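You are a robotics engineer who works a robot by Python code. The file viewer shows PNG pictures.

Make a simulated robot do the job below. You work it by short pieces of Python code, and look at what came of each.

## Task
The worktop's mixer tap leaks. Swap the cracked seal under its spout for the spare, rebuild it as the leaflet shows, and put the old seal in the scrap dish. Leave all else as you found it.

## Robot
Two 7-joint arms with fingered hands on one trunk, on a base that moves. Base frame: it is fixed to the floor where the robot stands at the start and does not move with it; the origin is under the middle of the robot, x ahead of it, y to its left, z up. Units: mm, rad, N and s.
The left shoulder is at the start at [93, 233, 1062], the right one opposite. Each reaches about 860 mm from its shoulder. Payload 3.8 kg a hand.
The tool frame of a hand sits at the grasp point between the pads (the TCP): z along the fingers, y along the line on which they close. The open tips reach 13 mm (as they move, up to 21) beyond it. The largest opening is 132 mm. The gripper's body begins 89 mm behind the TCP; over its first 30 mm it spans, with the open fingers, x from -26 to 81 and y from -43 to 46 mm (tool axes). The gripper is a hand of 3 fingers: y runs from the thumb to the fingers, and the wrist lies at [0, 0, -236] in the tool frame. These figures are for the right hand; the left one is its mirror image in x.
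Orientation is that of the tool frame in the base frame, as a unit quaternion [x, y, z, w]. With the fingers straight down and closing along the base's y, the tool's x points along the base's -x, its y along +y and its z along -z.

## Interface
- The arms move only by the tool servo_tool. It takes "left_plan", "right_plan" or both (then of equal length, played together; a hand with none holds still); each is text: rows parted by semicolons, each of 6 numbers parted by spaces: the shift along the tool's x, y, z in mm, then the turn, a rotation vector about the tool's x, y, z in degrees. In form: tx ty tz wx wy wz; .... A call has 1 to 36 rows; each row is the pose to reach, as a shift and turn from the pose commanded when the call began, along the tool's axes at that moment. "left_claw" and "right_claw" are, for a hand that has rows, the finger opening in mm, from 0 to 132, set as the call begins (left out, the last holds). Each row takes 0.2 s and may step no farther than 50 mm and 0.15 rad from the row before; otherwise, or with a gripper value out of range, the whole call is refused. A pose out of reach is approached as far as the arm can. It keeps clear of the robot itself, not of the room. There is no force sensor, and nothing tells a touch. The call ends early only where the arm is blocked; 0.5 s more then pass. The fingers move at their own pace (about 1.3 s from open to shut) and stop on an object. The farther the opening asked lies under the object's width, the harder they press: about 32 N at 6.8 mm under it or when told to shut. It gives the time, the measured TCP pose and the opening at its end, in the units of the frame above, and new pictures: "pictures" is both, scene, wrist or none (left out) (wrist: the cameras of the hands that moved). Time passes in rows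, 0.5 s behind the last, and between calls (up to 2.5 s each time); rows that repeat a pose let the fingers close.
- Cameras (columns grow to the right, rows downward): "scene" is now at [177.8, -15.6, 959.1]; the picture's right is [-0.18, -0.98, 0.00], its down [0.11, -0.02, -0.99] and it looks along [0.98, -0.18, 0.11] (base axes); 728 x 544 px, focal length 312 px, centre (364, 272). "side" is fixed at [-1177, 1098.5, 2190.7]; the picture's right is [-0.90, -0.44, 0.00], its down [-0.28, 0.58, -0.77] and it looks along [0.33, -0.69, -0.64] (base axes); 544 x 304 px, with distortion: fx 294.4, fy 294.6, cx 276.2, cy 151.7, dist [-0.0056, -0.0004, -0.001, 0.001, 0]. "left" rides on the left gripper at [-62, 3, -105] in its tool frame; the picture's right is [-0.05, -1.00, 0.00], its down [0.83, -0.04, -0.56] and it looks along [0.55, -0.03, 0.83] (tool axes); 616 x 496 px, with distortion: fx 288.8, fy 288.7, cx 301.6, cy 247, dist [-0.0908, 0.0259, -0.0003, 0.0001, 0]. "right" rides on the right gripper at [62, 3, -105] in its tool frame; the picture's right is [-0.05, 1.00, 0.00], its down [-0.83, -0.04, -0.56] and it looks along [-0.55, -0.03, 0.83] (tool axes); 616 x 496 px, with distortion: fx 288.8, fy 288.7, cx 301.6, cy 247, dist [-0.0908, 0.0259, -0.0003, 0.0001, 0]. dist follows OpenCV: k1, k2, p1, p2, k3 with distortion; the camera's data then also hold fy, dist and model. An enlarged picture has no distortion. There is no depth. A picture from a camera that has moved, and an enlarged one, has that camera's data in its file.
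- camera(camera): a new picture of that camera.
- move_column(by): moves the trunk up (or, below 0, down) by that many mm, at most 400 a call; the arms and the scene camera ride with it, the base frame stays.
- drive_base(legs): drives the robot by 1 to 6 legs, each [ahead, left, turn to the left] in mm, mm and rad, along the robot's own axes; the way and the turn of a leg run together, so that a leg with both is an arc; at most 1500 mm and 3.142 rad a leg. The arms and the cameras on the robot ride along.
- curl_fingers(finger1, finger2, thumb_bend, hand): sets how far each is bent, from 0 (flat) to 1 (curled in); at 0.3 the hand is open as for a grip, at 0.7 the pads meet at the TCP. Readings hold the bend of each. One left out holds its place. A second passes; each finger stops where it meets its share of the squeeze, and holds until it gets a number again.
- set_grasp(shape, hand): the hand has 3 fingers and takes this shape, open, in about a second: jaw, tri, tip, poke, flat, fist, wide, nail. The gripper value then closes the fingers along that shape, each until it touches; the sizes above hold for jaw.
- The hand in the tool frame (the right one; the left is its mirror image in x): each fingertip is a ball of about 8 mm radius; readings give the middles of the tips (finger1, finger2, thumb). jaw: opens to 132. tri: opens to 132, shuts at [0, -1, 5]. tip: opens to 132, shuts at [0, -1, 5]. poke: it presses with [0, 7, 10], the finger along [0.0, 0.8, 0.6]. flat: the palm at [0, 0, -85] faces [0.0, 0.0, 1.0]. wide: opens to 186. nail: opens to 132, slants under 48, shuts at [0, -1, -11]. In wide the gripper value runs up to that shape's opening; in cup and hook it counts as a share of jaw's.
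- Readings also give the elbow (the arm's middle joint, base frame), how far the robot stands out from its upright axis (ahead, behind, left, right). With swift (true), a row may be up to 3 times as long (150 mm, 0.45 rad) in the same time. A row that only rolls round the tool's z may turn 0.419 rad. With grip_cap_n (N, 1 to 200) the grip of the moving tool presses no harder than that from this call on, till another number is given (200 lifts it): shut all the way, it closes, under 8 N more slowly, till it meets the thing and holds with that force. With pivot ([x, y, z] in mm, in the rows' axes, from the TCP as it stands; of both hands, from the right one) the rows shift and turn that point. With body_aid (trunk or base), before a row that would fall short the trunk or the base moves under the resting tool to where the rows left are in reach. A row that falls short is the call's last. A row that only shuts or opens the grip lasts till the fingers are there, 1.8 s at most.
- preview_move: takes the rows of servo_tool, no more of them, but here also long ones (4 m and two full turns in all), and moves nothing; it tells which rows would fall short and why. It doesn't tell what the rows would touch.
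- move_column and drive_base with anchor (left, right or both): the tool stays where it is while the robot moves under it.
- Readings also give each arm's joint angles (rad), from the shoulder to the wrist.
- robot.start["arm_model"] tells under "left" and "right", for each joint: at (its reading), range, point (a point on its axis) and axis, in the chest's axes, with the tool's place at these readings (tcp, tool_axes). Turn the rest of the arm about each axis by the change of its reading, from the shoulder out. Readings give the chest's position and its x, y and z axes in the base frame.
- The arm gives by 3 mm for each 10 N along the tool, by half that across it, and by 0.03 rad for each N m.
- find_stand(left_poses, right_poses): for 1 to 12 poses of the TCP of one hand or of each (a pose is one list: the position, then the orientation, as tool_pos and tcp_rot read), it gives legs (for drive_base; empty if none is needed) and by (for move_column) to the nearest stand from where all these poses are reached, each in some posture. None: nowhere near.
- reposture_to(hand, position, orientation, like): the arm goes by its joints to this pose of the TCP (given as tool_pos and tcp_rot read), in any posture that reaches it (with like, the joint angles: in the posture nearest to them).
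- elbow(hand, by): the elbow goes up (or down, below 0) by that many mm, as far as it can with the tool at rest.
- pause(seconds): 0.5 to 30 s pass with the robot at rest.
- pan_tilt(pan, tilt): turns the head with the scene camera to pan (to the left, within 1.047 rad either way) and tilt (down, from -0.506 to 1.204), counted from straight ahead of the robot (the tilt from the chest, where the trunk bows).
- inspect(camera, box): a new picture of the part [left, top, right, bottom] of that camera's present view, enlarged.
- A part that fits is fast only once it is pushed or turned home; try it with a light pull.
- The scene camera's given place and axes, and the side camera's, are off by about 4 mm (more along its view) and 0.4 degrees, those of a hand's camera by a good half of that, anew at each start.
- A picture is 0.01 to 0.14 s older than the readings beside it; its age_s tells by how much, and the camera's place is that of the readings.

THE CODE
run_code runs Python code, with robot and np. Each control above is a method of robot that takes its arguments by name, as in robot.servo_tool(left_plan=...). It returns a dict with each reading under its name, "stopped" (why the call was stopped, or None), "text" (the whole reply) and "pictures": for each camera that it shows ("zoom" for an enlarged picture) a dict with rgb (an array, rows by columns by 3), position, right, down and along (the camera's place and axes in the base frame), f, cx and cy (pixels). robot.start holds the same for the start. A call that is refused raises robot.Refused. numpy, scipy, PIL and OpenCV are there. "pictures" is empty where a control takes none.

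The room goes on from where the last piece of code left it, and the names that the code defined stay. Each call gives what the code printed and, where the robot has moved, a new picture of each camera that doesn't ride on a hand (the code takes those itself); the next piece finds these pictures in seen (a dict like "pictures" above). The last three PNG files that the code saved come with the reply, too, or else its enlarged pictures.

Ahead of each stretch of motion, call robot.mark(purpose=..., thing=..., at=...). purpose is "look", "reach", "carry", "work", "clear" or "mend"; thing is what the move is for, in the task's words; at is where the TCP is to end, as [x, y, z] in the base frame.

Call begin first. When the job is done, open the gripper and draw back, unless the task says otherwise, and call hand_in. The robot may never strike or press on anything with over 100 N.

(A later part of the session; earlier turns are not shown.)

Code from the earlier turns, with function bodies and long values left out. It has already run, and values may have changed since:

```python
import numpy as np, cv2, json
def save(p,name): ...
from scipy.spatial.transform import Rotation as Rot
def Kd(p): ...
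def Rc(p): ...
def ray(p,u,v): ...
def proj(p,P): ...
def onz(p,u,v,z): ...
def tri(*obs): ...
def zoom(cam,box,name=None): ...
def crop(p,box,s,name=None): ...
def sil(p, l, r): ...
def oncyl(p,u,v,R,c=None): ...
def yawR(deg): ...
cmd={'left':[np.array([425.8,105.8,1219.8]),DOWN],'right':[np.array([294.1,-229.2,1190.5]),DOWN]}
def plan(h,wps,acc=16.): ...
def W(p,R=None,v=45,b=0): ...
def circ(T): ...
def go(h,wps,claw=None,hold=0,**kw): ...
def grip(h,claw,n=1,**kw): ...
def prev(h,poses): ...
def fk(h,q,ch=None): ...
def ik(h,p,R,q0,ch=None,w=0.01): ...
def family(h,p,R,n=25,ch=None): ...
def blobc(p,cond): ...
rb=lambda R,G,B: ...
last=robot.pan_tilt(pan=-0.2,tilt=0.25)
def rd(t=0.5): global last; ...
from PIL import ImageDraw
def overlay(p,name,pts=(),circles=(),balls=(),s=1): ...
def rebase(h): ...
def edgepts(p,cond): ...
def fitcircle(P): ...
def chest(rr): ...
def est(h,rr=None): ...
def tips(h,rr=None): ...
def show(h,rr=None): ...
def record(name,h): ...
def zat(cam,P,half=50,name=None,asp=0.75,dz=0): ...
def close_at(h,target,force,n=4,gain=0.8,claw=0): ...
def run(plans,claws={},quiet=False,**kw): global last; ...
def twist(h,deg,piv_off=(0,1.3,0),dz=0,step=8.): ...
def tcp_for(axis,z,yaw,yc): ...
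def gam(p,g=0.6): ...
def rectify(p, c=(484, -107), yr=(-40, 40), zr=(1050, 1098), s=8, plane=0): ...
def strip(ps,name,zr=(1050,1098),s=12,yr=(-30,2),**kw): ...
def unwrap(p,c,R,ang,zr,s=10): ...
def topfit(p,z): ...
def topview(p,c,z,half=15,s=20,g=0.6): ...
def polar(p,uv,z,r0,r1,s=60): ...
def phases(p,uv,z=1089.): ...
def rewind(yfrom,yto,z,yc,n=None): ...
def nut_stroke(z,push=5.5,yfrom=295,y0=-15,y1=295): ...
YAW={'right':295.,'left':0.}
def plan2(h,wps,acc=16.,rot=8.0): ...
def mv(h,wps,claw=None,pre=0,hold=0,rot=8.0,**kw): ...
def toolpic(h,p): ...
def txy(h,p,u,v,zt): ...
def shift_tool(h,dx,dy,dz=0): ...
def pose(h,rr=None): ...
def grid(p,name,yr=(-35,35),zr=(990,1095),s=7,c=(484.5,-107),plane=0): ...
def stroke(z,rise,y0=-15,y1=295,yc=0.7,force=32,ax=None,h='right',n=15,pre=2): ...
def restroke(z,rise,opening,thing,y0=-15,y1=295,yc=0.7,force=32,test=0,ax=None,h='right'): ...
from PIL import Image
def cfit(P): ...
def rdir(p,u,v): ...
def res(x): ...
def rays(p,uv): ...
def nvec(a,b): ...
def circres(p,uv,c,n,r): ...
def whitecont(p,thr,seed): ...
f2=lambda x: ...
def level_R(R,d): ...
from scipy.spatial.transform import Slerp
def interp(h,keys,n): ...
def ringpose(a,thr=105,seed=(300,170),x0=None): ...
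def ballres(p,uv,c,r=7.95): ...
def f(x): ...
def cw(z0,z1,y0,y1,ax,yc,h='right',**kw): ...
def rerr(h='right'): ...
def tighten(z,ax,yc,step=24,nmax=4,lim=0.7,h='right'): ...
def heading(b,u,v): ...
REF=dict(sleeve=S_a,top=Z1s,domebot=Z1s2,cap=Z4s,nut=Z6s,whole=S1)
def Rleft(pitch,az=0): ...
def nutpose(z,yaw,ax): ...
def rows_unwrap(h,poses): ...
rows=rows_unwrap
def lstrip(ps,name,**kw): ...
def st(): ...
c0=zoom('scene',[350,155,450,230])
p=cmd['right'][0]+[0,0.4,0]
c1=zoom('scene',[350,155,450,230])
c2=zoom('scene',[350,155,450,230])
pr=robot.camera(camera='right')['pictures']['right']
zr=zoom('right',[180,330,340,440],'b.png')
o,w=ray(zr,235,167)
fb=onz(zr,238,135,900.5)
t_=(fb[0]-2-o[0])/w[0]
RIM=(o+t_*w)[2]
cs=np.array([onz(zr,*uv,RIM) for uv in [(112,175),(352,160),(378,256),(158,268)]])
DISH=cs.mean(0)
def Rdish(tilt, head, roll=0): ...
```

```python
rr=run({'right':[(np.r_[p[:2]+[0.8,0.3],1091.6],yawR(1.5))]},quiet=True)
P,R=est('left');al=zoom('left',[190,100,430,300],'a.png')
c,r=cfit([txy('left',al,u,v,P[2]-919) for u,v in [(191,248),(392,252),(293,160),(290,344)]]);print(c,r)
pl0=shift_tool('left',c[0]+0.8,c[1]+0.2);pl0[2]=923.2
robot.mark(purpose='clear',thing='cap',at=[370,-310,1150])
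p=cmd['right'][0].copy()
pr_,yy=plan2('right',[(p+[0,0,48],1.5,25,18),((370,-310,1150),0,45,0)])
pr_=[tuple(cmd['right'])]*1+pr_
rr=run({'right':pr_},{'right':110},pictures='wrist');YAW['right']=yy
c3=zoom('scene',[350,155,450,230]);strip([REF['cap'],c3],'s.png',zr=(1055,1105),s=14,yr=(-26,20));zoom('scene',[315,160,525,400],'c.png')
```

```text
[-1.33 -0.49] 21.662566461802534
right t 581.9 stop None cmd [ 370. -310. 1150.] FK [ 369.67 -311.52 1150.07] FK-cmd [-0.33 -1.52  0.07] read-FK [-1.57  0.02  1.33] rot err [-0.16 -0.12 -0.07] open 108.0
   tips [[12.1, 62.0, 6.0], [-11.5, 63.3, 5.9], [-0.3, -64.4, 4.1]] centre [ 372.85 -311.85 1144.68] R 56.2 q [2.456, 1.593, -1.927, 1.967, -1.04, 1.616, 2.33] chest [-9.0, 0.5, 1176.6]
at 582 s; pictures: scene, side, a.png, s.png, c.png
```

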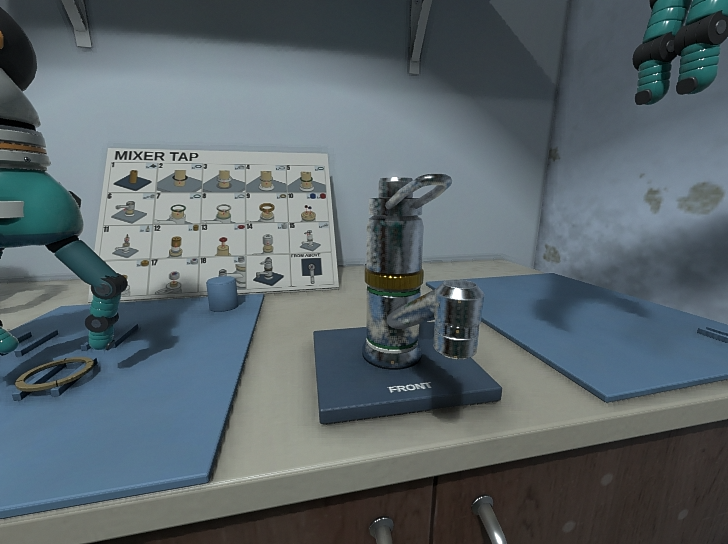

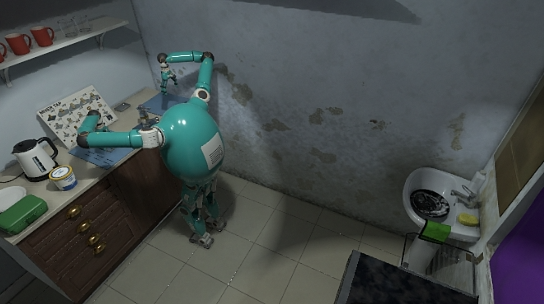

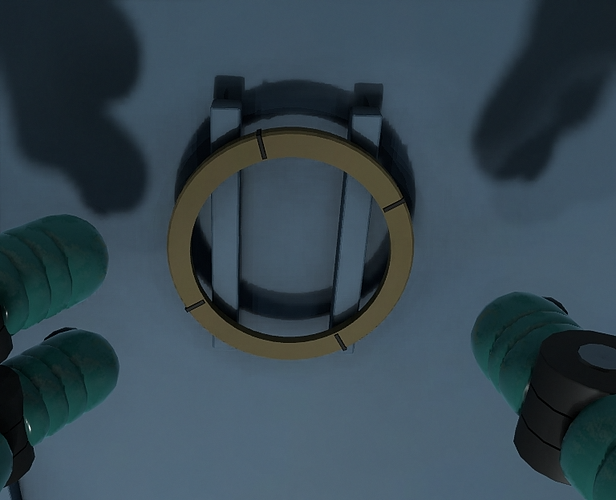

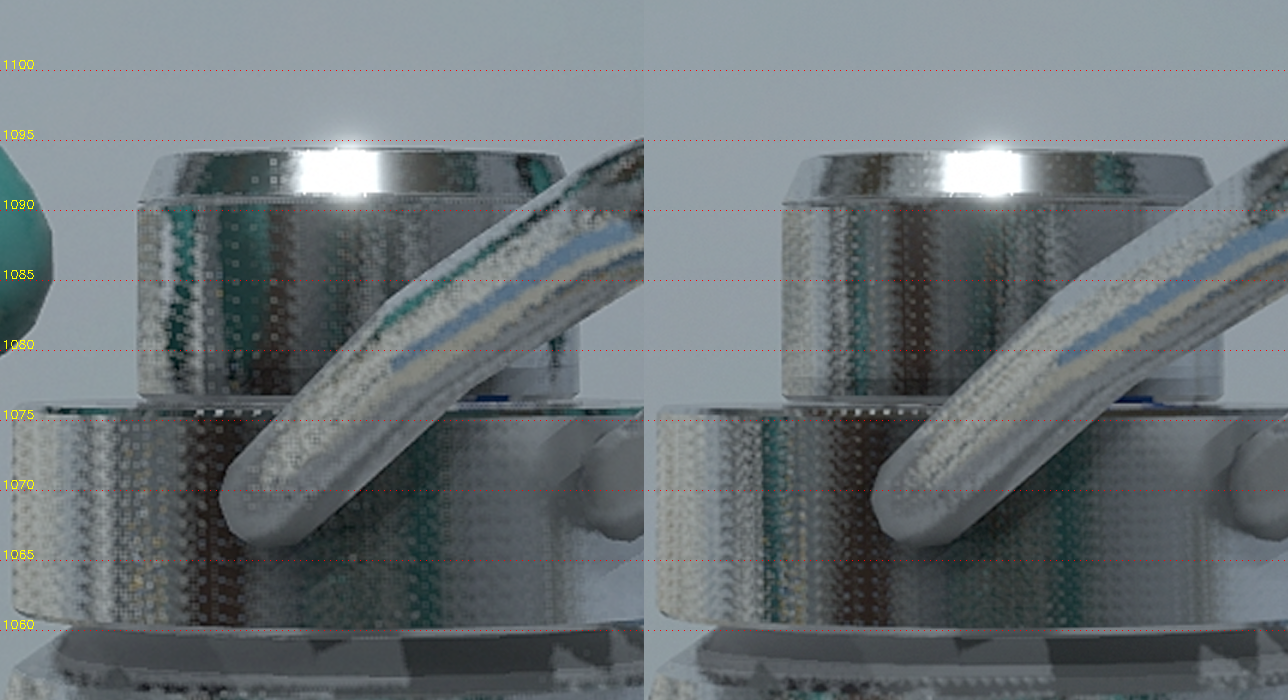

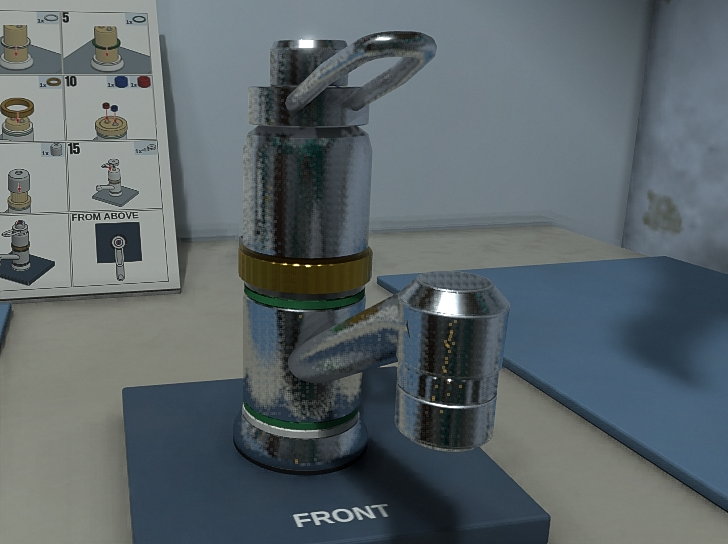

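```python
ch0=chest(last);ql=np.array(last['left_joint angles'])
def chest_at(th,dx=0,dy=0):
    Q=Rot.from_euler('z',th,degrees=True).as_matrix();return (Q@ch0[0]+[dx,dy,0],Q@ch0[1])
def segdist(a,b,c):
    ts=np.linspace(0,1,30)[:,None];X=a+ts*(b-a);return np.min(np.linalg.norm(X-c,axis=1))
for th in (-45,-55,-65):
    for tilt in (20,30,40):
        R_=Rdish(tilt,-28);out=[]
        for z in (925,1010):
            q,e=ik('left',np.r_[DISH[:2],z],R_,ql,chest_at(th),w=0.3);P,_,pts=fk('left',q,chest_at(th))
            out.append('z%d err %.1f q %s elbow %s wrist %s tapclear %.0f'%(z,e,np.round(q,2),np.round(pts[3]),np.round(pts[5]),min(segdist(pts[3],pts[5],np.array([485,-110,1095])),segdist(pts[1],pts[3],np.array([485,-110,1095])))))
        print(th,tilt,*out,sep='\n    ')
print([l for l in robot.start['text'].split('\n') if 'stands' in l or 'tool_pos' in l])
```

```text
-45
    20
    z925 err 58.9 q [ 1.56  0.69 -1.51  0.19 -1.36  1.01 -1.45] elbow [ 476.  -10. 1164.] wrist [ 738. -152. 1141.] tapclear 106
    z1010 err 57.8 q [ 1.68  0.73 -1.47  0.19 -1.41  1.14 -1.46] elbow [ 476.  -10. 1206.] wrist [ 739. -152. 1219.] tapclear 141
-45
    30
    z925 err 30.5 q [ 1.53  0.68 -1.48  0.19 -1.4   0.87 -1.44] elbow [ 475.   -9. 1156.] wrist [ 737. -151. 1126.] tapclear 100
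    z1010 err 27.8 q [ 1.65  0.72 -1.36  0.19 -1.53  1.02 -1.45] elbow [ 476.  -10. 1200.] wrist [ 740. -153. 1208.] tapclear 135
-45
    40
    z925 err 4.5 q [ 1.49  0.67 -1.42  0.19 -1.49  0.72 -1.41] elbow [ 474.   -9. 1145.] wrist [ 735. -150. 1106.] tapclear 94
    z1010 err 0.0 q [ 1.61  0.75 -1.35  0.27 -1.59  0.87 -1.38] elbow [ 482.    0. 1192.] wrist [ 739. -153. 1191.] tapclear 134
-55
    20
    z925 err 29.4 q [ 1.48  0.89 -1.46  0.19 -1.34  1.07 -1.49] elbow [ 503.  -36. 1165.] wrist [ 770. -170. 1144.] tapclear 101
    z1010 err 28.9 q [ 1.61  0.93 -1.42  0.19 -1.43  1.21 -1.49] elbow [ 503.  -36. 1209.] wrist [ 770. -170. 1226.] tapclear 136
-55
    30
    z925 err 0.1 q [ 1.44  0.88 -1.32  0.2  -1.47  0.94 -1.47] elbow [ 503.  -34. 1157.] wrist [ 769. -168. 1130.] tapclear 97
    z1010 err 0.0 q [ 1.56  1.   -1.32  0.35 -1.55  1.08 -1.39] elbow [ 514.  -13. 1205.] wrist [ 769. -169. 1215.] tapclear 148
-55
    40
    z925 err 0.0 q [ 1.34  1.16 -1.37  0.82 -1.77  0.72 -0.96] elbow [ 533.   55. 1169.] wrist [ 739. -153. 1106.] tapclear 160
    z1010 err 0.0 q [ 1.47  1.24 -1.35  0.88 -1.75  0.87 -1.01] elbow [ 534.   64. 1209.] wrist [ 739. -153. 1191.] tapclear 189
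-65
    20
    z925 err 4.2 q [ 1.38  1.09 -1.44  0.19 -1.26  1.12 -1.54] elbow [ 525.  -62. 1165.] wrist [ 797. -184. 1147.] tapclear 94
    z1010 err 4.4 q [ 1.54  1.14 -1.41  0.19 -1.38  1.26 -1.54] elbow [ 525.  -62. 1211.] wrist [ 797. -184. 1231.] tapclear 129
-65
    30
    z925 err 0.0 q [ 1.24  1.37 -1.32  0.82 -1.54  0.87 -1.12] elbow [ 551.   29. 1185.] wrist [ 769. -169. 1130.] tapclear 168
    z1010 err 0.0 q [ 1.39  1.44 -1.31  0.84 -1.56  1.04 -1.15] elbow [ 550.   35. 1222.] wrist [ 769. -169. 1215.] tapclear 194
-65
    40
    z925 err 0.0 q [ 1.2   1.48 -1.41  1.09 -1.78  0.65 -0.78] elbow [ 554.   63. 1197.] wrist [ 739. -153. 1106.] tapclear 180
    z1010 err 0.0 q [ 1.34  1.57 -1.37  1.13 -1.73  0.82 -0.88] elbow [ 551.   76. 1231.] wrist [ 739. -153. 1191.] tapclear 208
['left_tool_pos: [426.4, 107.2, 1094.8]', 'right_tool_pos: [292.6, -229.6, 1065.1]', 'stands out: [513.0, 280.0, 434.0, 533.0]']
at 582 s; pictures: none, as the robot has not moved
```

```python
sd=seen['side']
print('wall foot',[np.round(onz(sd,*uv,0)) for uv in [(262,213),(330,234),(395,255)]],'right elbow',last['right_elbow'],np.hypot(*last['right_elbow'][:2]))
P,R=est('left');al=zoom('left',[190,100,430,300])
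robot.mark(purpose='reach',thing='cracked seal',at=list(pl0))
pl0[2]=923.4
rr=mv('left',[(pl0,0,11,0)])
rr=run({'left':[(pl0+[0,0,0.2],yawR(0))]*3},{'left':0},grip_cap_n=6,pictures='wrist')
robot.mark(purpose='carry',thing='cracked seal',at=[DISH[0],DISH[1],925])
rr=mv('left',[(pl0+[0,0,24],0,8,0)],grip_cap_n=7,pictures='wrist')
al=zoom('left',[215,150,395,295],'a.png');zat('scene',[519,214,935],50,'b.png')
```

```text
wall foot [array([-302., -403.,    0.]), array([-942., -460.,    0.]), array([-1483.,  -498.,     0.])] right elbow [133.0, -495.7, 1355.5] 513.2323937554994
left t 582.7 stop None cmd [512.83 206.61 923.4 ] FK [513.68 208.54 922.21] FK-cmd [ 0.84  1.93 -1.19] read-FK [ 0.22 -1.94  1.79] rot err [-0.3   0.13  0.15] open 65.4
   tips [[-11.8, 40.2, 5.1], [13.6, 41.0, 4.3], [0.5, -41.7, 3.7]] centre [511.49 208.93 917.78] R 34.2 q [1.532, 1.007, -1.344, 1.564, -1.527, 1.436, -0.691] chest [-8.8, 0.7, 1176.6]
left t 584.3 stop None cmd [512.83 206.61 923.6 ] FK [514.07 207.32 923.89] FK-cmd [1.24 0.71 0.29] read-FK [-0.67 -0.12 -0.09] rot err [-0.4  -0.04  0.  ] open 44.9
   tips [[-12.3, 32.5, 4.6], [12.0, 30.2, 4.3], [0.3, -31.2, 4.6]] centre [517.07 208.54 919.32] R 24.6 q [1.534, 1.007, -1.342, 1.566, -1.527, 1.436, -0.691] chest [-8.8, 0.7, 1176.6]
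left t 585.5 stop None cmd [512.83 206.61 947.4 ] FK [512.61 207.38 947.11] FK-cmd [-0.22  0.77 -0.29] read-FK [-0.91  0.12  0.39] rot err [-0.24 -0.02 -0.01] open 44.6
   tips [[-12.3, 32.5, 4.6], [12.0, 30.2, 4.3], [0.3, -31.2, 4.6]] centre [515.61 208.6  942.57] R 24.6 q [1.571, 1.019, -1.347, 1.567, -1.492, 1.463, -0.695] chest [-10.8, 0.1, 1177.9]
at 586 s; pictures: scene, side, a.png, b.png
```

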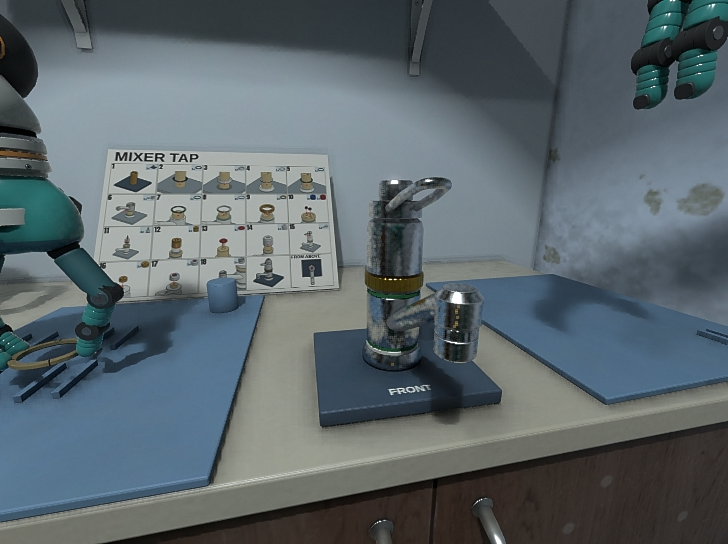

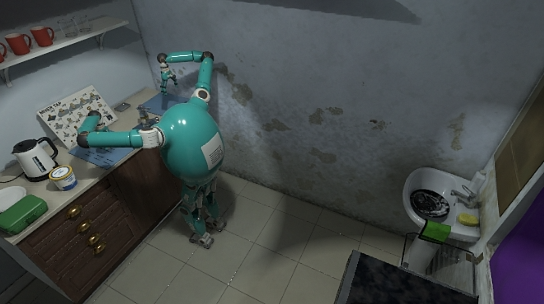

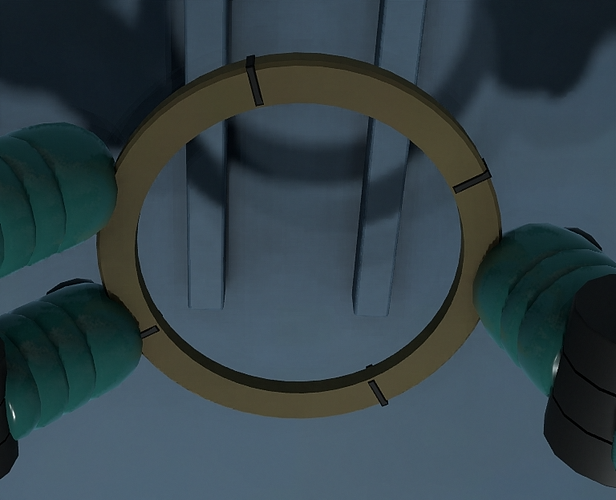

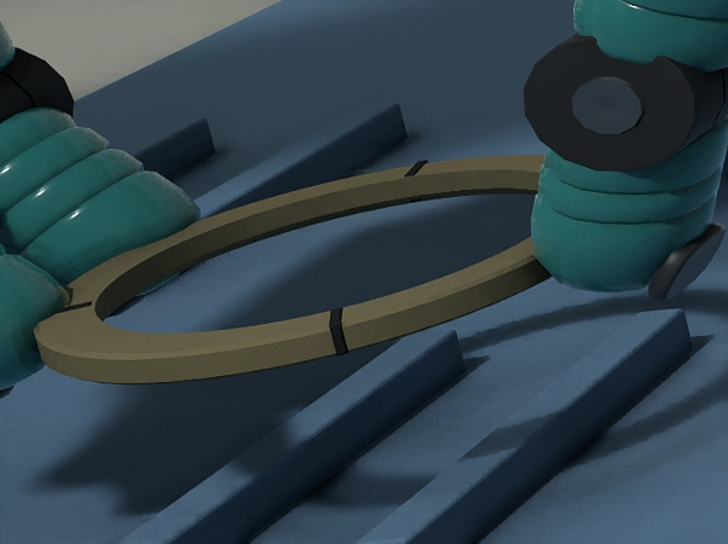

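```python
zs=zoom('side',[130,60,430,280])
im=Image.fromarray(np.clip(330*(zs['rgb']/255.)**0.7,0,255).astype(np.uint8)).resize((1088,int(1088*zs['rgb'].shape[0]/zs['rgb'].shape[1])));k=1088/zs['rgb'].shape[1];d=ImageDraw.Draw(im)
for yw,col in [(-600,'red'),(-670,'yellow'),(-750,'lime')]:
    for u,v in proj(zs,np.c_[np.linspace(-1200,300,40),np.full(40,yw),np.zeros(40)])*k: d.ellipse([u-1.5,v-1.5,u+1.5,v+1.5],fill=col)
a_=np.linspace(0,2*np.pi,60)
for u,v in proj(zs,np.c_[330*np.cos(a_),330*np.sin(a_),0*a_])*k: d.ellipse([u-1,v-1,u+1,v+1],fill='cyan')
im.save('a.png')
```

```text
at 586 s; pictures: a.png
```

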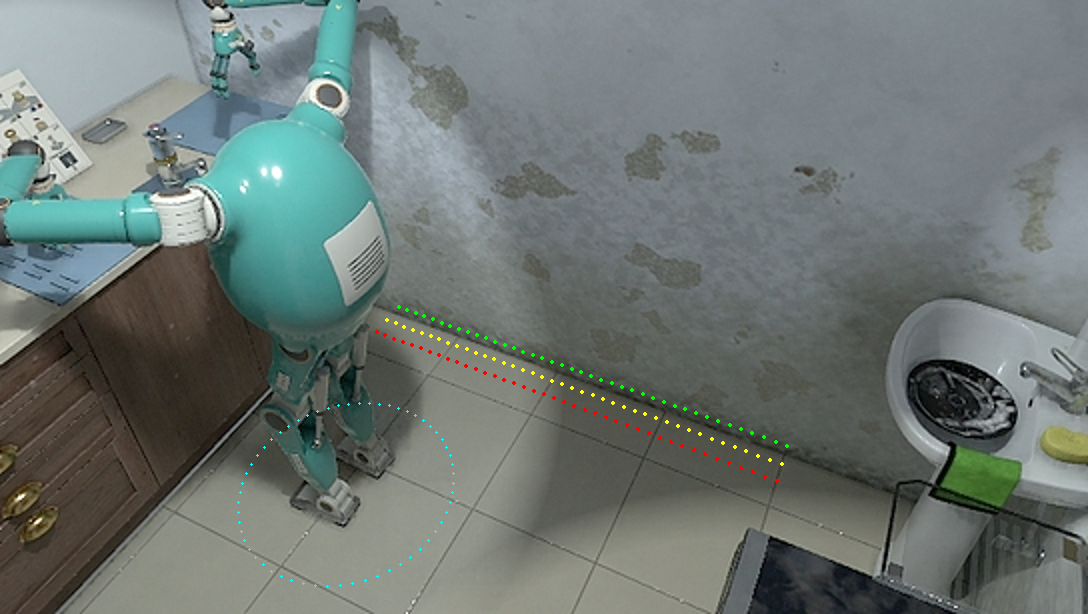

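```python
pl=interp('left',(np.array([455,295,1165.]),Rdish(30,37)),10);prev('left',pl)
rr=run({'left':pl},pictures='wrist');al=zoom('left',[215,150,395,295],'a.png')
print(last['left_elbow'],last['stands out'])
if last['left_opening']>40 and not last['stopped']:
    rr=robot.drive_base(legs=[[0,0,-1.134]]);print(rr['text']);last=rr
    al=zoom('left',[215,150,395,295],'b.png');save(robot.camera(camera='left')['pictures']['left'],'c.png')
```

```text
left every row is in reach
left fingertips at the last pose, as now bent (base frame): [[446.0, 329.0, 1167.0], [431.0, 315.0, 1155.0], [476.0, 272.0, 1162.0]]
left t 587.9 stop None cmd [ 455.  295. 1165.] FK [ 457.62  296.2  1167.49] FK-cmd [2.62 1.2  2.49] read-FK [-0.92 -0.5  -0.19] rot err [-0.04 -0.26  0.17] open 44.6
   tips [[-12.3, 32.5, 4.6], [12.0, 30.2, 4.3], [0.3, -31.2, 4.6]] centre [ 461.61  300.42 1163.57] R 24.4 q [1.904, 1.391, -1.232, 2.047, -1.63, 1.785, 0.105] chest [-11.9, 1.1, 1180.2]
[212.3, 476.9, 1318.1] [492.0, 280.0, 543.0, 573.0]
t: 591.2
left_tool_pos: [465.5, -282.5, 1165.9]
left_tcp_rot: [0.226, 0.939, -0.061, 0.253]
left_opening: 44.6
left_shape: jaw
left_bend: [0.55, 0.57, 0.57]
left_fingertips: [[-12.3, 32.5, 4.6], [12.0, 30.2, 4.3], [0.3, -31.2, 4.6]]
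left_joint angles: [1.904, 1.389, -1.232, 2.047, -1.63, 1.787, 0.103]
left_elbow: [522.6, 16.4, 1315.0]
right_tool_pos: [-119.2, -467.1, 1149.2]
right_tcp_rot: [0.531, 0.848, -0.001, -0.001]
right_opening: 108.0
right_shape: jaw
right_bend: [0.37, 0.37, 0.38]
right_fingertips: [[12.1, 62.0, 6.0], [-11.5, 63.3, 5.9], [-0.3, -64.4, 4.1]]
right_joint angles: [2.436, 1.581, -1.936, 1.96, -1.042, 1.602, 2.323]
right_elbow: [-386.3, -339.4, 1360.7]
trunk travel left (down, up): [-476.0, 6.0]
robot x, y, heading: [0.7, -0.8, -1.121]
stands out: [491.0, 280.0, 543.0, 573.0]
chest position: [-5.8, 11.7, 1179.7]
chest axes: [[0.4319, -0.8895, -0.149], [0.8995, 0.4368, -0.0001], [0.0652, -0.134, 0.9888]]
head pan, tilt: [-0.201, 0.251]
at 591 s; pictures: scene, side, a.png, b.png, c.png
```

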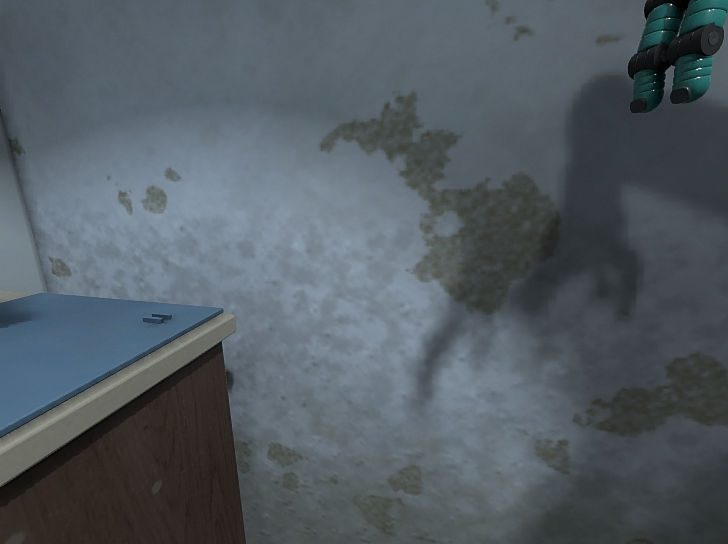

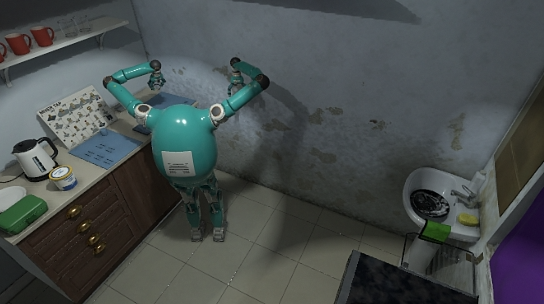

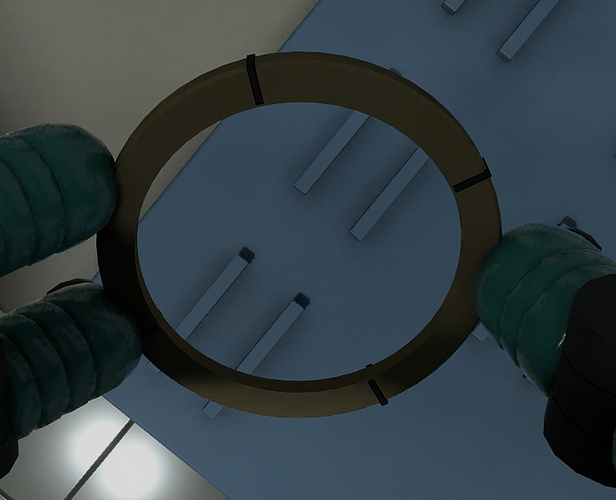

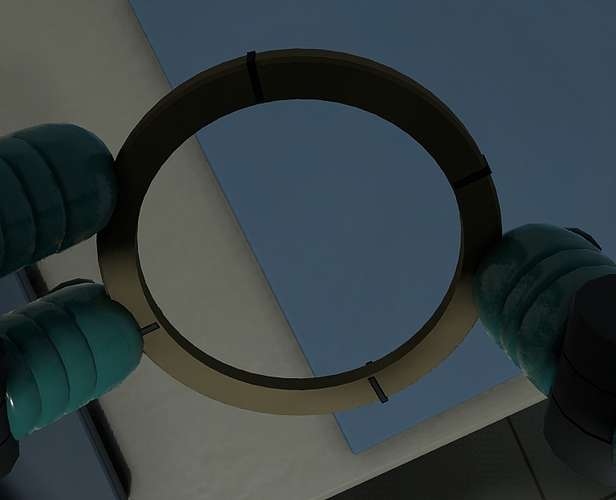

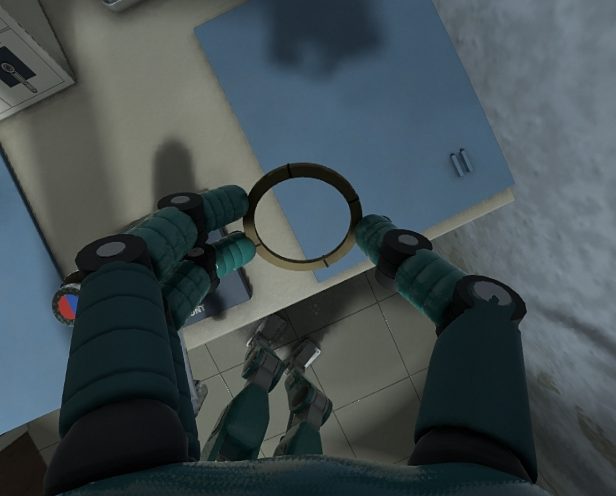

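```python
for h in ('left','right'):
    P,R=est(h);print(h,P,last[h+'_tool_pos']);cmd[h]=[P.copy(),R]
RD=cmd['left'][1];print(RD.as_matrix())
def path_fixed(h,wps):
    sv=(cmd[h][1],YAW[h]);YAW[h]=0;pp,_=plan2(h,[(p,0,v,b) for p,v,b in wps]);YAW[h]=sv[1];return [(p,cmd[h][1]) for p,_ in pp]
pl=path_fixed('left',[((790,-238,1095),45,70),((868,-224,985),35,0)])
q=np.array(last['left_joint angles']);ch=chest(last)
for p_,R_ in pl[::2]+[pl[-1],(np.array([868,-224,922.]),RD)]:
    q,e=ik('left',p_,R_,q,ch,w=0.3);_,_,pts=fk('left',q,ch)
    print(np.round(p_),'err %.1f'%e,'elbow',np.round(pts[3]),'tap clearance %.0f'%min(segdist(pts[3],pts[5],np.array([485,-110,1095])),segdist(pts[1],pts[3],np.array([485,-110,1095]))))
pv=robot.preview_move(left_plan=rows('left',pl+[(np.array([868,-224,922.]),RD)]));print(pv['text'])
if 'every row' in pv['text']:
    rr=run({'left':pl},pictures='wrist');save(rr['pictures']['left'],'a.png');print(last['left_elbow'])
```

```text
left [ 464.33 -281.78 1166.83] [465.5, -282.5, 1165.9]
right [-119.72 -468.21 1150.32] [-119.2, -467.1, 1149.2]
[[-0.77  0.46  0.45]
 [ 0.39  0.89 -0.23]
 [-0.5  -0.   -0.86]]
[ 474. -281. 1165.] err 0.0 elbow [ 522.   24. 1316.] tap clearance 244
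[ 533. -273. 1152.] err 0.0 elbow [ 530.   58. 1305.] tap clearance 237
[ 614. -262. 1134.] err 0.0 elbow [ 534.   87. 1294.] tap clearance 229
[ 695. -251. 1116.] err 0.0 elbow [ 536.   96. 1285.] tap clearance 229
[ 774. -240. 1090.] err 0.0 elbow [ 540.   84. 1272.] tap clearance 230
[ 831. -231. 1037.] err 0.0 elbow [ 545.   62. 1246.] tap clearance 213
[ 863. -225.  992.] err 0.0 elbow [ 547.   40. 1220.] tap clearance 192
[ 868. -224.  985.] err 0.0 elbow [ 547.   36. 1215.] tap clearance 187
[ 868. -224.  922.] err 0.0 elbow [ 547.   29. 1186.] tap clearance 164
every row is in reach
left fingertips at the last pose, as now bent (base frame): [[895.0, -202.0, 923.0], [875.0, -194.0, 911.0], [856.0, -253.0, 918.0]]
left t 594.3 stop None cmd [ 868. -224.  985.] FK [ 872.34 -224.36  982.44] FK-cmd [ 4.34 -0.36 -2.56] read-FK [-1.74  0.16  1.46] rot err [0.04 0.06 0.03] open 44.3
   tips [[-12.3, 32.5, 4.6], [12.1, 29.1, 4.5], [0.3, -31.2, 4.6]] centre [ 879.08 -227.02  978.47] R 24.3 q [1.37, 1.395, -1.349, 0.829, -1.557, 0.983, -1.119] chest [-3.9, 8.6, 1176.4]
[546.8, 29.9, 1214.1]
at 594 s; pictures: scene, side, a.png
```

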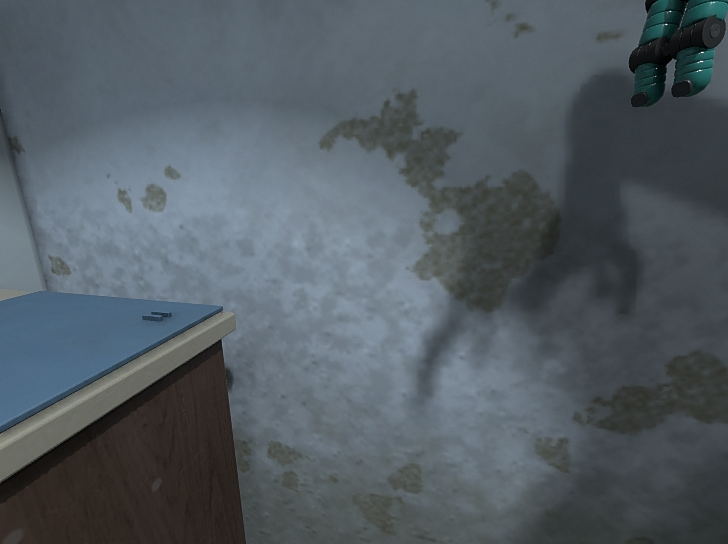

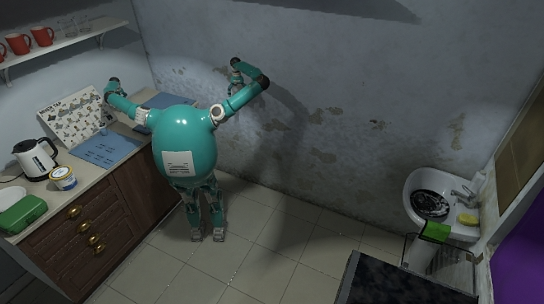

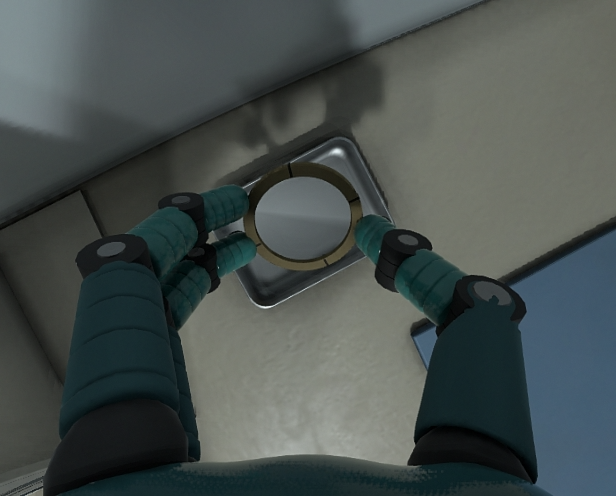

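```python
pl_=rr['pictures']['left'];P,R=est('left');tp=dict(toolpic('left',pl_));Rm_=R.as_matrix()
tp['position']=P+R.apply(tp['position'])
for k in ('right','down','along'): tp[k]=Rm_@tp[k]
for uv in [(300,152),(335,137),(358,147),(392,215),(285,300),(340,271),(250,300),(218,240)]: print(uv,np.round(onz(tp,*uv,918),1))
q=np.array(last['left_joint angles']);ch=chest(last)
for tilt,head in [(30,-10),(30,0),(26,-10)]:
    R_=Rdish(tilt,head);q2,e=ik('left',np.array([872,-224,928.]),R_,q,ch,w=0.3);_,_,pts=fk('left',q2,ch)
    print(tilt,head,'err %.1f'%e,np.round(q2,2),np.round(pts[3]),'tap clearance %.0f'%min(segdist(pts[3],pts[5],np.array([485,-110,1095])),segdist(pts[1],pts[3],np.array([485,-110,1095]))))
```

```text
(300, 152) [ 920.5 -246.2  918. ]
(335, 137) [ 920.2 -271.3  918. ]
(358, 147) [ 908.1 -282.6  918. ]
(392, 215) [ 857.9 -285.3  918. ]
(285, 300) [ 835.5 -196.7  918. ]
(340, 271) [ 838.1 -238.2  918. ]
(250, 300) [ 845.2 -175.3  918. ]
(218, 240) [ 890.4 -173.1  918. ]
30 -10 err 0.0 [ 1.35  1.27 -1.43  0.75 -1.69  0.98 -0.72] [ 544.    1. 1186.] tap clearance 147
30 0 err 0.0 [ 1.38  1.2  -1.46  0.65 -1.72  1.06 -0.57] [ 537.  -24. 1181.] tap clearance 128
26 -10 err 0.0 [ 1.36  1.2  -1.4   0.57 -1.59  1.05 -0.88] [ 538.  -22. 1179.] tap clearance 131
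at 594 s; pictures: none, as the robot has not moved
```

```python
print(cmd['left'] if isinstance(cmd, dict) else cmd)
print(est('left'))
r = robot.camera(camera='left')
from PIL import Image
Image.fromarray(r['pictures']['left']['rgb']).resize((1232,992)).save('/tmp/l0.png')
print(r['text'][:1500])
```

```text
[array([ 868., -224.,  985.]), Rotation.from_matrix(array([[-0.77,  0.46,  0.45],
                            [ 0.39,  0.89, -0.23],
                            [-0.5 , -0.  , -0.86]]))]
(array([ 872.34, -224.36,  982.44]), Rotation.from_matrix(array([[-0.77,  0.45,  0.45],
                            [ 0.39,  0.89, -0.23],
                            [-0.5 , -0.  , -0.87]])))
taken
at 594 s; pictures: l0.png
```

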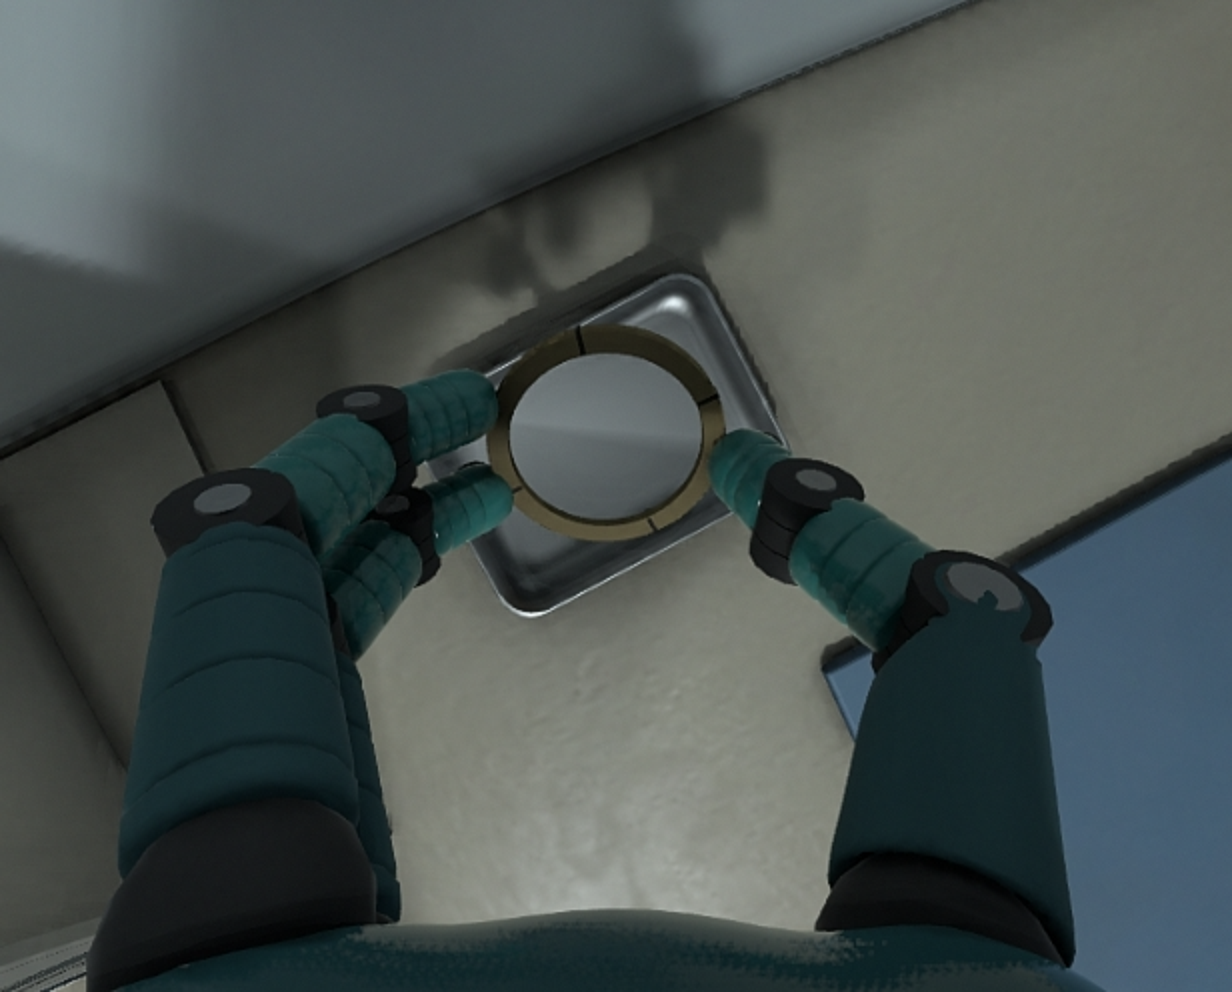

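```python
tgt=(np.array([871.,-227.,928.]),Rdish(30,-10))
ps=interp('left',tgt,7)
prev('left',ps)
for k in last:
    if 'left' in k and 'joint' not in k: print(k,last[k])
```

```text
left every row is in reach
left fingertips at the last pose, as now bent (base frame): [[890.0, -198.0, 929.0], [869.0, -197.0, 917.0], [868.0, -258.0, 924.0]]
left_tool_pos [870.6, -224.2, 983.9]
left_tcp_rot [0.226, 0.939, -0.061, 0.252]
left_opening 44.3
left_shape jaw
left_bend [0.56, 0.57, 0.57]
left_fingertips [[-12.3, 32.5, 4.6], [12.1, 29.1, 4.5], [0.3, -31.2, 4.6]]
left_elbow [546.8, 29.9, 1214.1]
trunk travel left (down, up) [-476.0, 6.0]
at 594 s; pictures: scene, side
```

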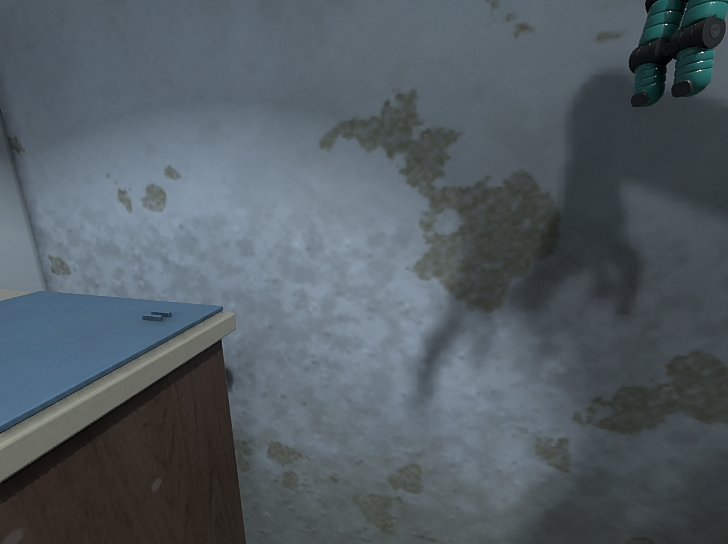

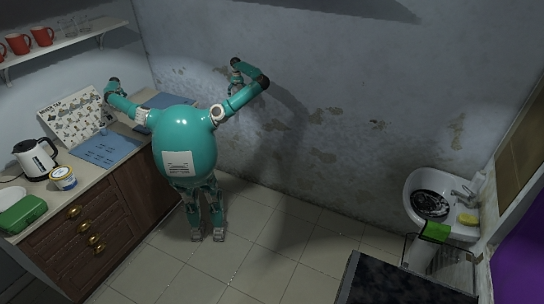

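```python
robot.mark(purpose='carry',thing='old seal to the scrap dish',at=[873,-227,926])
rr=run({'left':ps},pictures='wrist')
print(est('left')[0], rr['left_opening'], rr['stopped'])
Image.fromarray(rr['pictures']['left']['rgb']).resize((1232,992)).save('/tmp/l1.png')
```

```text
left t 596.2 stop None cmd [ 871. -227.  928.] FK [ 871.42 -228.78  926.65] FK-cmd [ 0.42 -1.78 -1.35] read-FK [0.78 0.48 0.85] rot err [0.22 0.09 0.02] open 44.3
   tips [[-12.3, 32.5, 4.6], [12.1, 29.1, 4.5], [0.3, -31.2, 4.6]] centre [ 878.55 -229.31  922.71] R 24.3 q [1.349, 1.25, -1.424, 0.724, -1.686, 0.988, -0.735] chest [-4.0, 8.5, 1176.4]
[ 871.42 -228.78  926.65] 44.3 None
at 596 s; pictures: scene, side, l1.png
```

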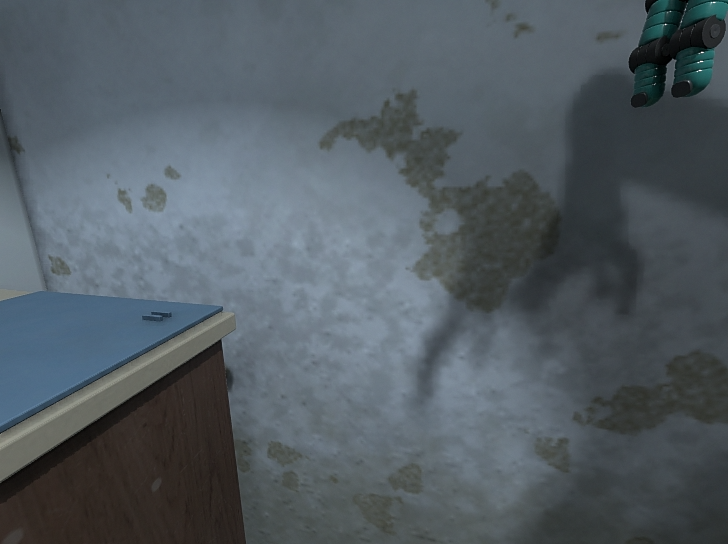

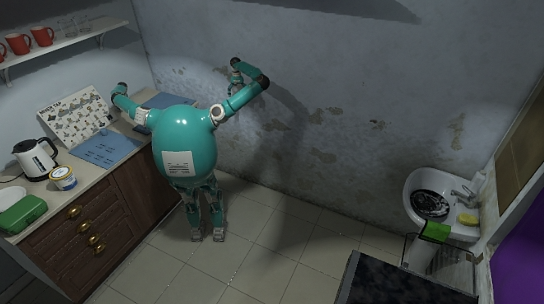

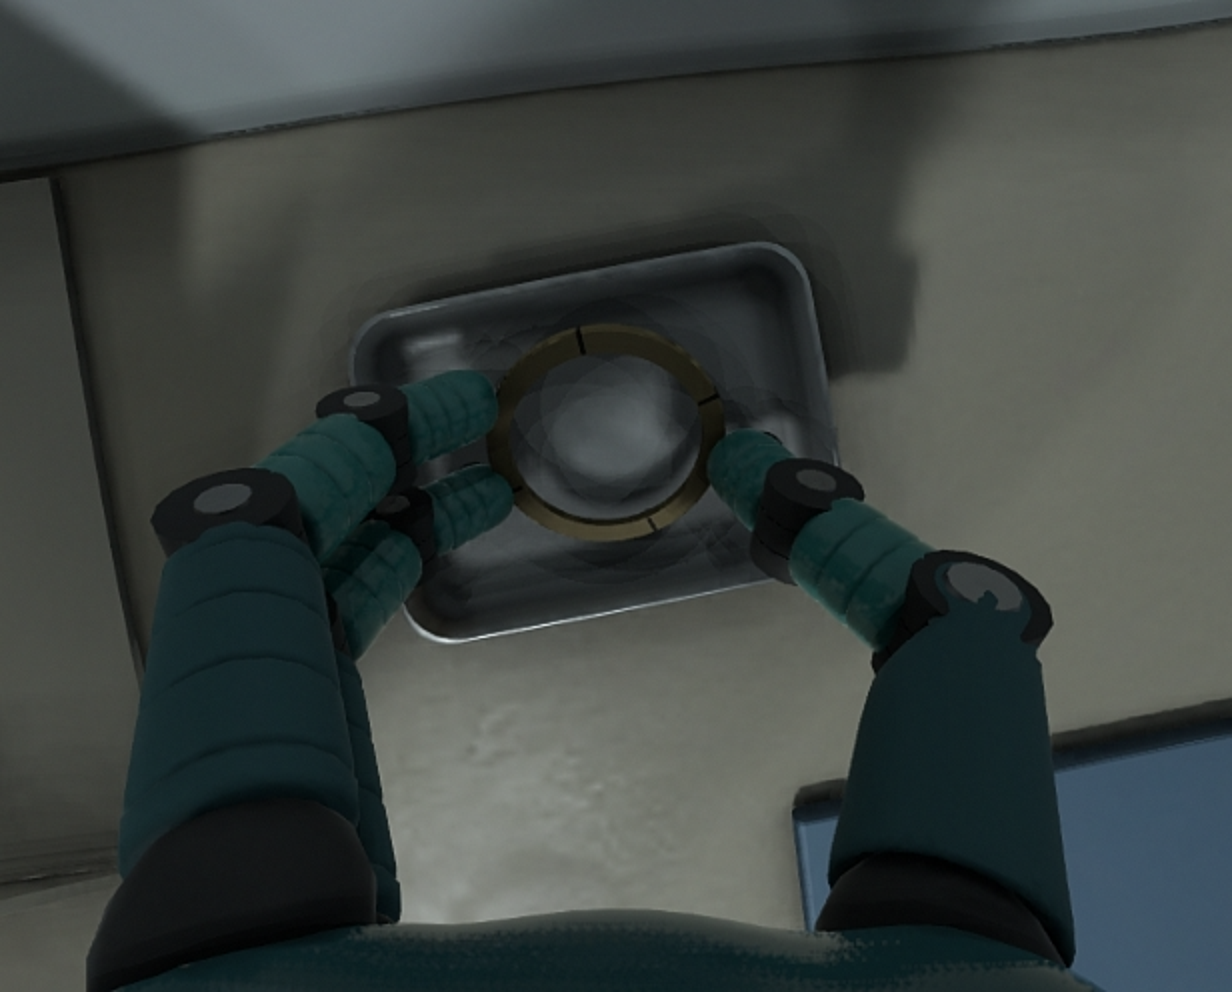

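```python
ch=chest(last)
def clearance(poses):
    q=np.array(last['left_joint angles']);out=[]
    for p,R in poses:
        q,e=ik('left',p,R,q,ch,w=0.5)
        P,Rt,pts=fk('left',q,ch)
        chain=list(pts)+[P]
        d=1e9
        for a,b in zip(chain[:-1],chain[1:]):
            for t in np.linspace(0,1,20):
                x=a+(b-a)*t
                for c in ([485,-110,1096],[393,-108,1096],[358,-107,1031]):
                    d=min(d,np.linalg.norm(x-np.array(c)))
        out.append((np.round(p),round(e,1),round(d),np.round(pts[3]),np.round(q,2)))
    return out
R0=Rdish(30,-10)
for end,Re in (([640,-300,1130],Rdish(45,-35)),([560,-360,1150],Rdish(50,-45)),([680,-260,1120],Rdish(40,-25))):
    sl=Slerp([0,1],Rot.concatenate([R0,Re]))
    poses=[(np.array([860,-227,985.])*(1-t)+np.array(end)*t,sl(t)) for t in np.linspace(0,1,6)]
    print(end)
    for o in clearance(poses): print('  ',*o)
```

```text
[640, -300, 1130]
   [ 860. -227.  985.] 0.0 180 [ 545.   16. 1217.] [ 1.44  1.35 -1.42  0.88 -1.72  1.09 -0.69]
   [ 816. -242. 1014.] 0.0 203 [ 547.   54. 1240.] [ 1.48  1.49 -1.41  1.22 -1.82  1.12 -0.53]
   [ 772. -256. 1043.] 0.0 198 [ 545.   76. 1255.] [ 1.52  1.57 -1.39  1.46 -1.9   1.15 -0.43]
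   [ 728. -271. 1072.] 0.0 194 [ 542.   89. 1266.] [ 1.57  1.62 -1.37  1.65 -1.95  1.2  -0.37]
   [ 684. -285. 1101.] 0.0 195 [ 540.   94. 1274.] [ 1.62  1.64 -1.34  1.8  -1.99  1.25 -0.33]
   [ 640. -300. 1130.] 0.0 202 [ 538.   93. 1281.] [ 1.67  1.64 -1.3   1.92 -2.01  1.31 -0.31]
[560, -360, 1150]
   [ 860. -227.  985.] 0.0 180 [ 545.   16. 1217.] [ 1.44  1.35 -1.42  0.88 -1.72  1.09 -0.69]
   [ 800. -254. 1018.] 0.0 198 [ 547.   57. 1242.] [ 1.49  1.5  -1.41  1.29 -1.85  1.11 -0.49]
   [ 740. -280. 1051.] 0.0 187 [ 544.   75. 1257.] [ 1.54  1.57 -1.38  1.57 -1.95  1.16 -0.38]
   [ 680. -307. 1084.] 0.0 183 [ 542.   78. 1267.] [ 1.59  1.58 -1.35  1.77 -2.02  1.21 -0.31]
   [ 620. -333. 1117.] 0.0 189 [ 540.   68. 1275.] [ 1.66  1.56 -1.31  1.91 -2.06  1.28 -0.26]
   [ 560. -360. 1150.] 0.0 202 [ 537.   48. 1283.] [ 1.73  1.5  -1.28  2.01 -2.09  1.34 -0.24]
[680, -260, 1120]
   [ 860. -227.  985.] 0.0 180 [ 545.   16. 1217.] [ 1.44  1.35 -1.42  0.88 -1.72  1.09 -0.69]
   [ 824. -234. 1012.] 0.0 205 [ 547.   50. 1238.] [ 1.48  1.48 -1.42  1.17 -1.8   1.13 -0.54]
   [ 788. -240. 1039.] 0.0 206 [ 545.   72. 1253.] [ 1.52  1.56 -1.4   1.38 -1.86  1.18 -0.45]
   [ 752. -247. 1066.] 0.0 205 [ 542.   88. 1265.] [ 1.57  1.61 -1.38  1.55 -1.9   1.24 -0.39]
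   [ 716. -253. 1093.] 0.0 206 [ 539.   98. 1274.] [ 1.61  1.65 -1.35  1.7  -1.93  1.3  -0.34]
   [ 680. -260. 1120.] 0.0 206 [ 537.  103. 1281.] [ 1.66  1.67 -1.32  1.82 -1.94  1.37 -0.3 ]
at 596 s; pictures: none, as the robot has not moved
```

```python
R0=cmd['left'][1]
rr=run({'left':[(np.array([871.,-226.5,926.]),R0),(np.array([871.,-226.,924.5]),R0)]})
robot.mark(purpose='clear',thing='old seal in the scrap dish',at=[850,-227,1000])
p0=cmd['left'][0].copy()
ps=[(p0,R0)]*3
ps+=[(p0+np.array(d),R0) for d in ([0,0,4],[-1,0,14],[-5,0,32],[-12,0,54],[-18,0,69],[-21,0,75])]
rr=run({'left':ps},{'left':54},pictures='wrist')
Image.fromarray(rr['pictures']['left']['rgb']).resize((1232,992)).save('/tmp/l2.png')
```

```text
left t 596.9 stop None cmd [ 871.  -226.   924.5] FK [ 871.59 -227.21  923.73] FK-cmd [ 0.59 -1.21 -0.77] read-FK [0.01 1.21 1.77] rot err [0.14 0.08 0.06] open 44.3
   tips [[-12.3, 32.5, 4.6], [12.1, 29.1, 4.5], [0.3, -31.2, 4.6]] centre [ 878.75 -227.75  919.77] R 24.3 q [1.342, 1.253, -1.424, 0.73, -1.686, 0.981, -0.73] chest [-3.9, 8.6, 1176.4]
left t 599.8 stop None cmd [ 850.  -226.   999.5] FK [ 848.9  -225.09  999.57] FK-cmd [-1.1   0.91  0.07] read-FK [ 0.9   1.19 -0.97] rot err [ 0.13 -0.04  0.05] open 53.6
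   tips [[-12.6, 35.6, 5.6], [12.0, 34.7, 5.9], [0.0, -35.7, 3.9]] centre [ 853.48 -225.39  995.26] R 28.3 q [1.475, 1.388, -1.457, 0.951, -1.723, 1.117, -0.641] chest [-5.1, 10.6, 1178.7]
at 600 s; pictures: scene, side, l2.png
```

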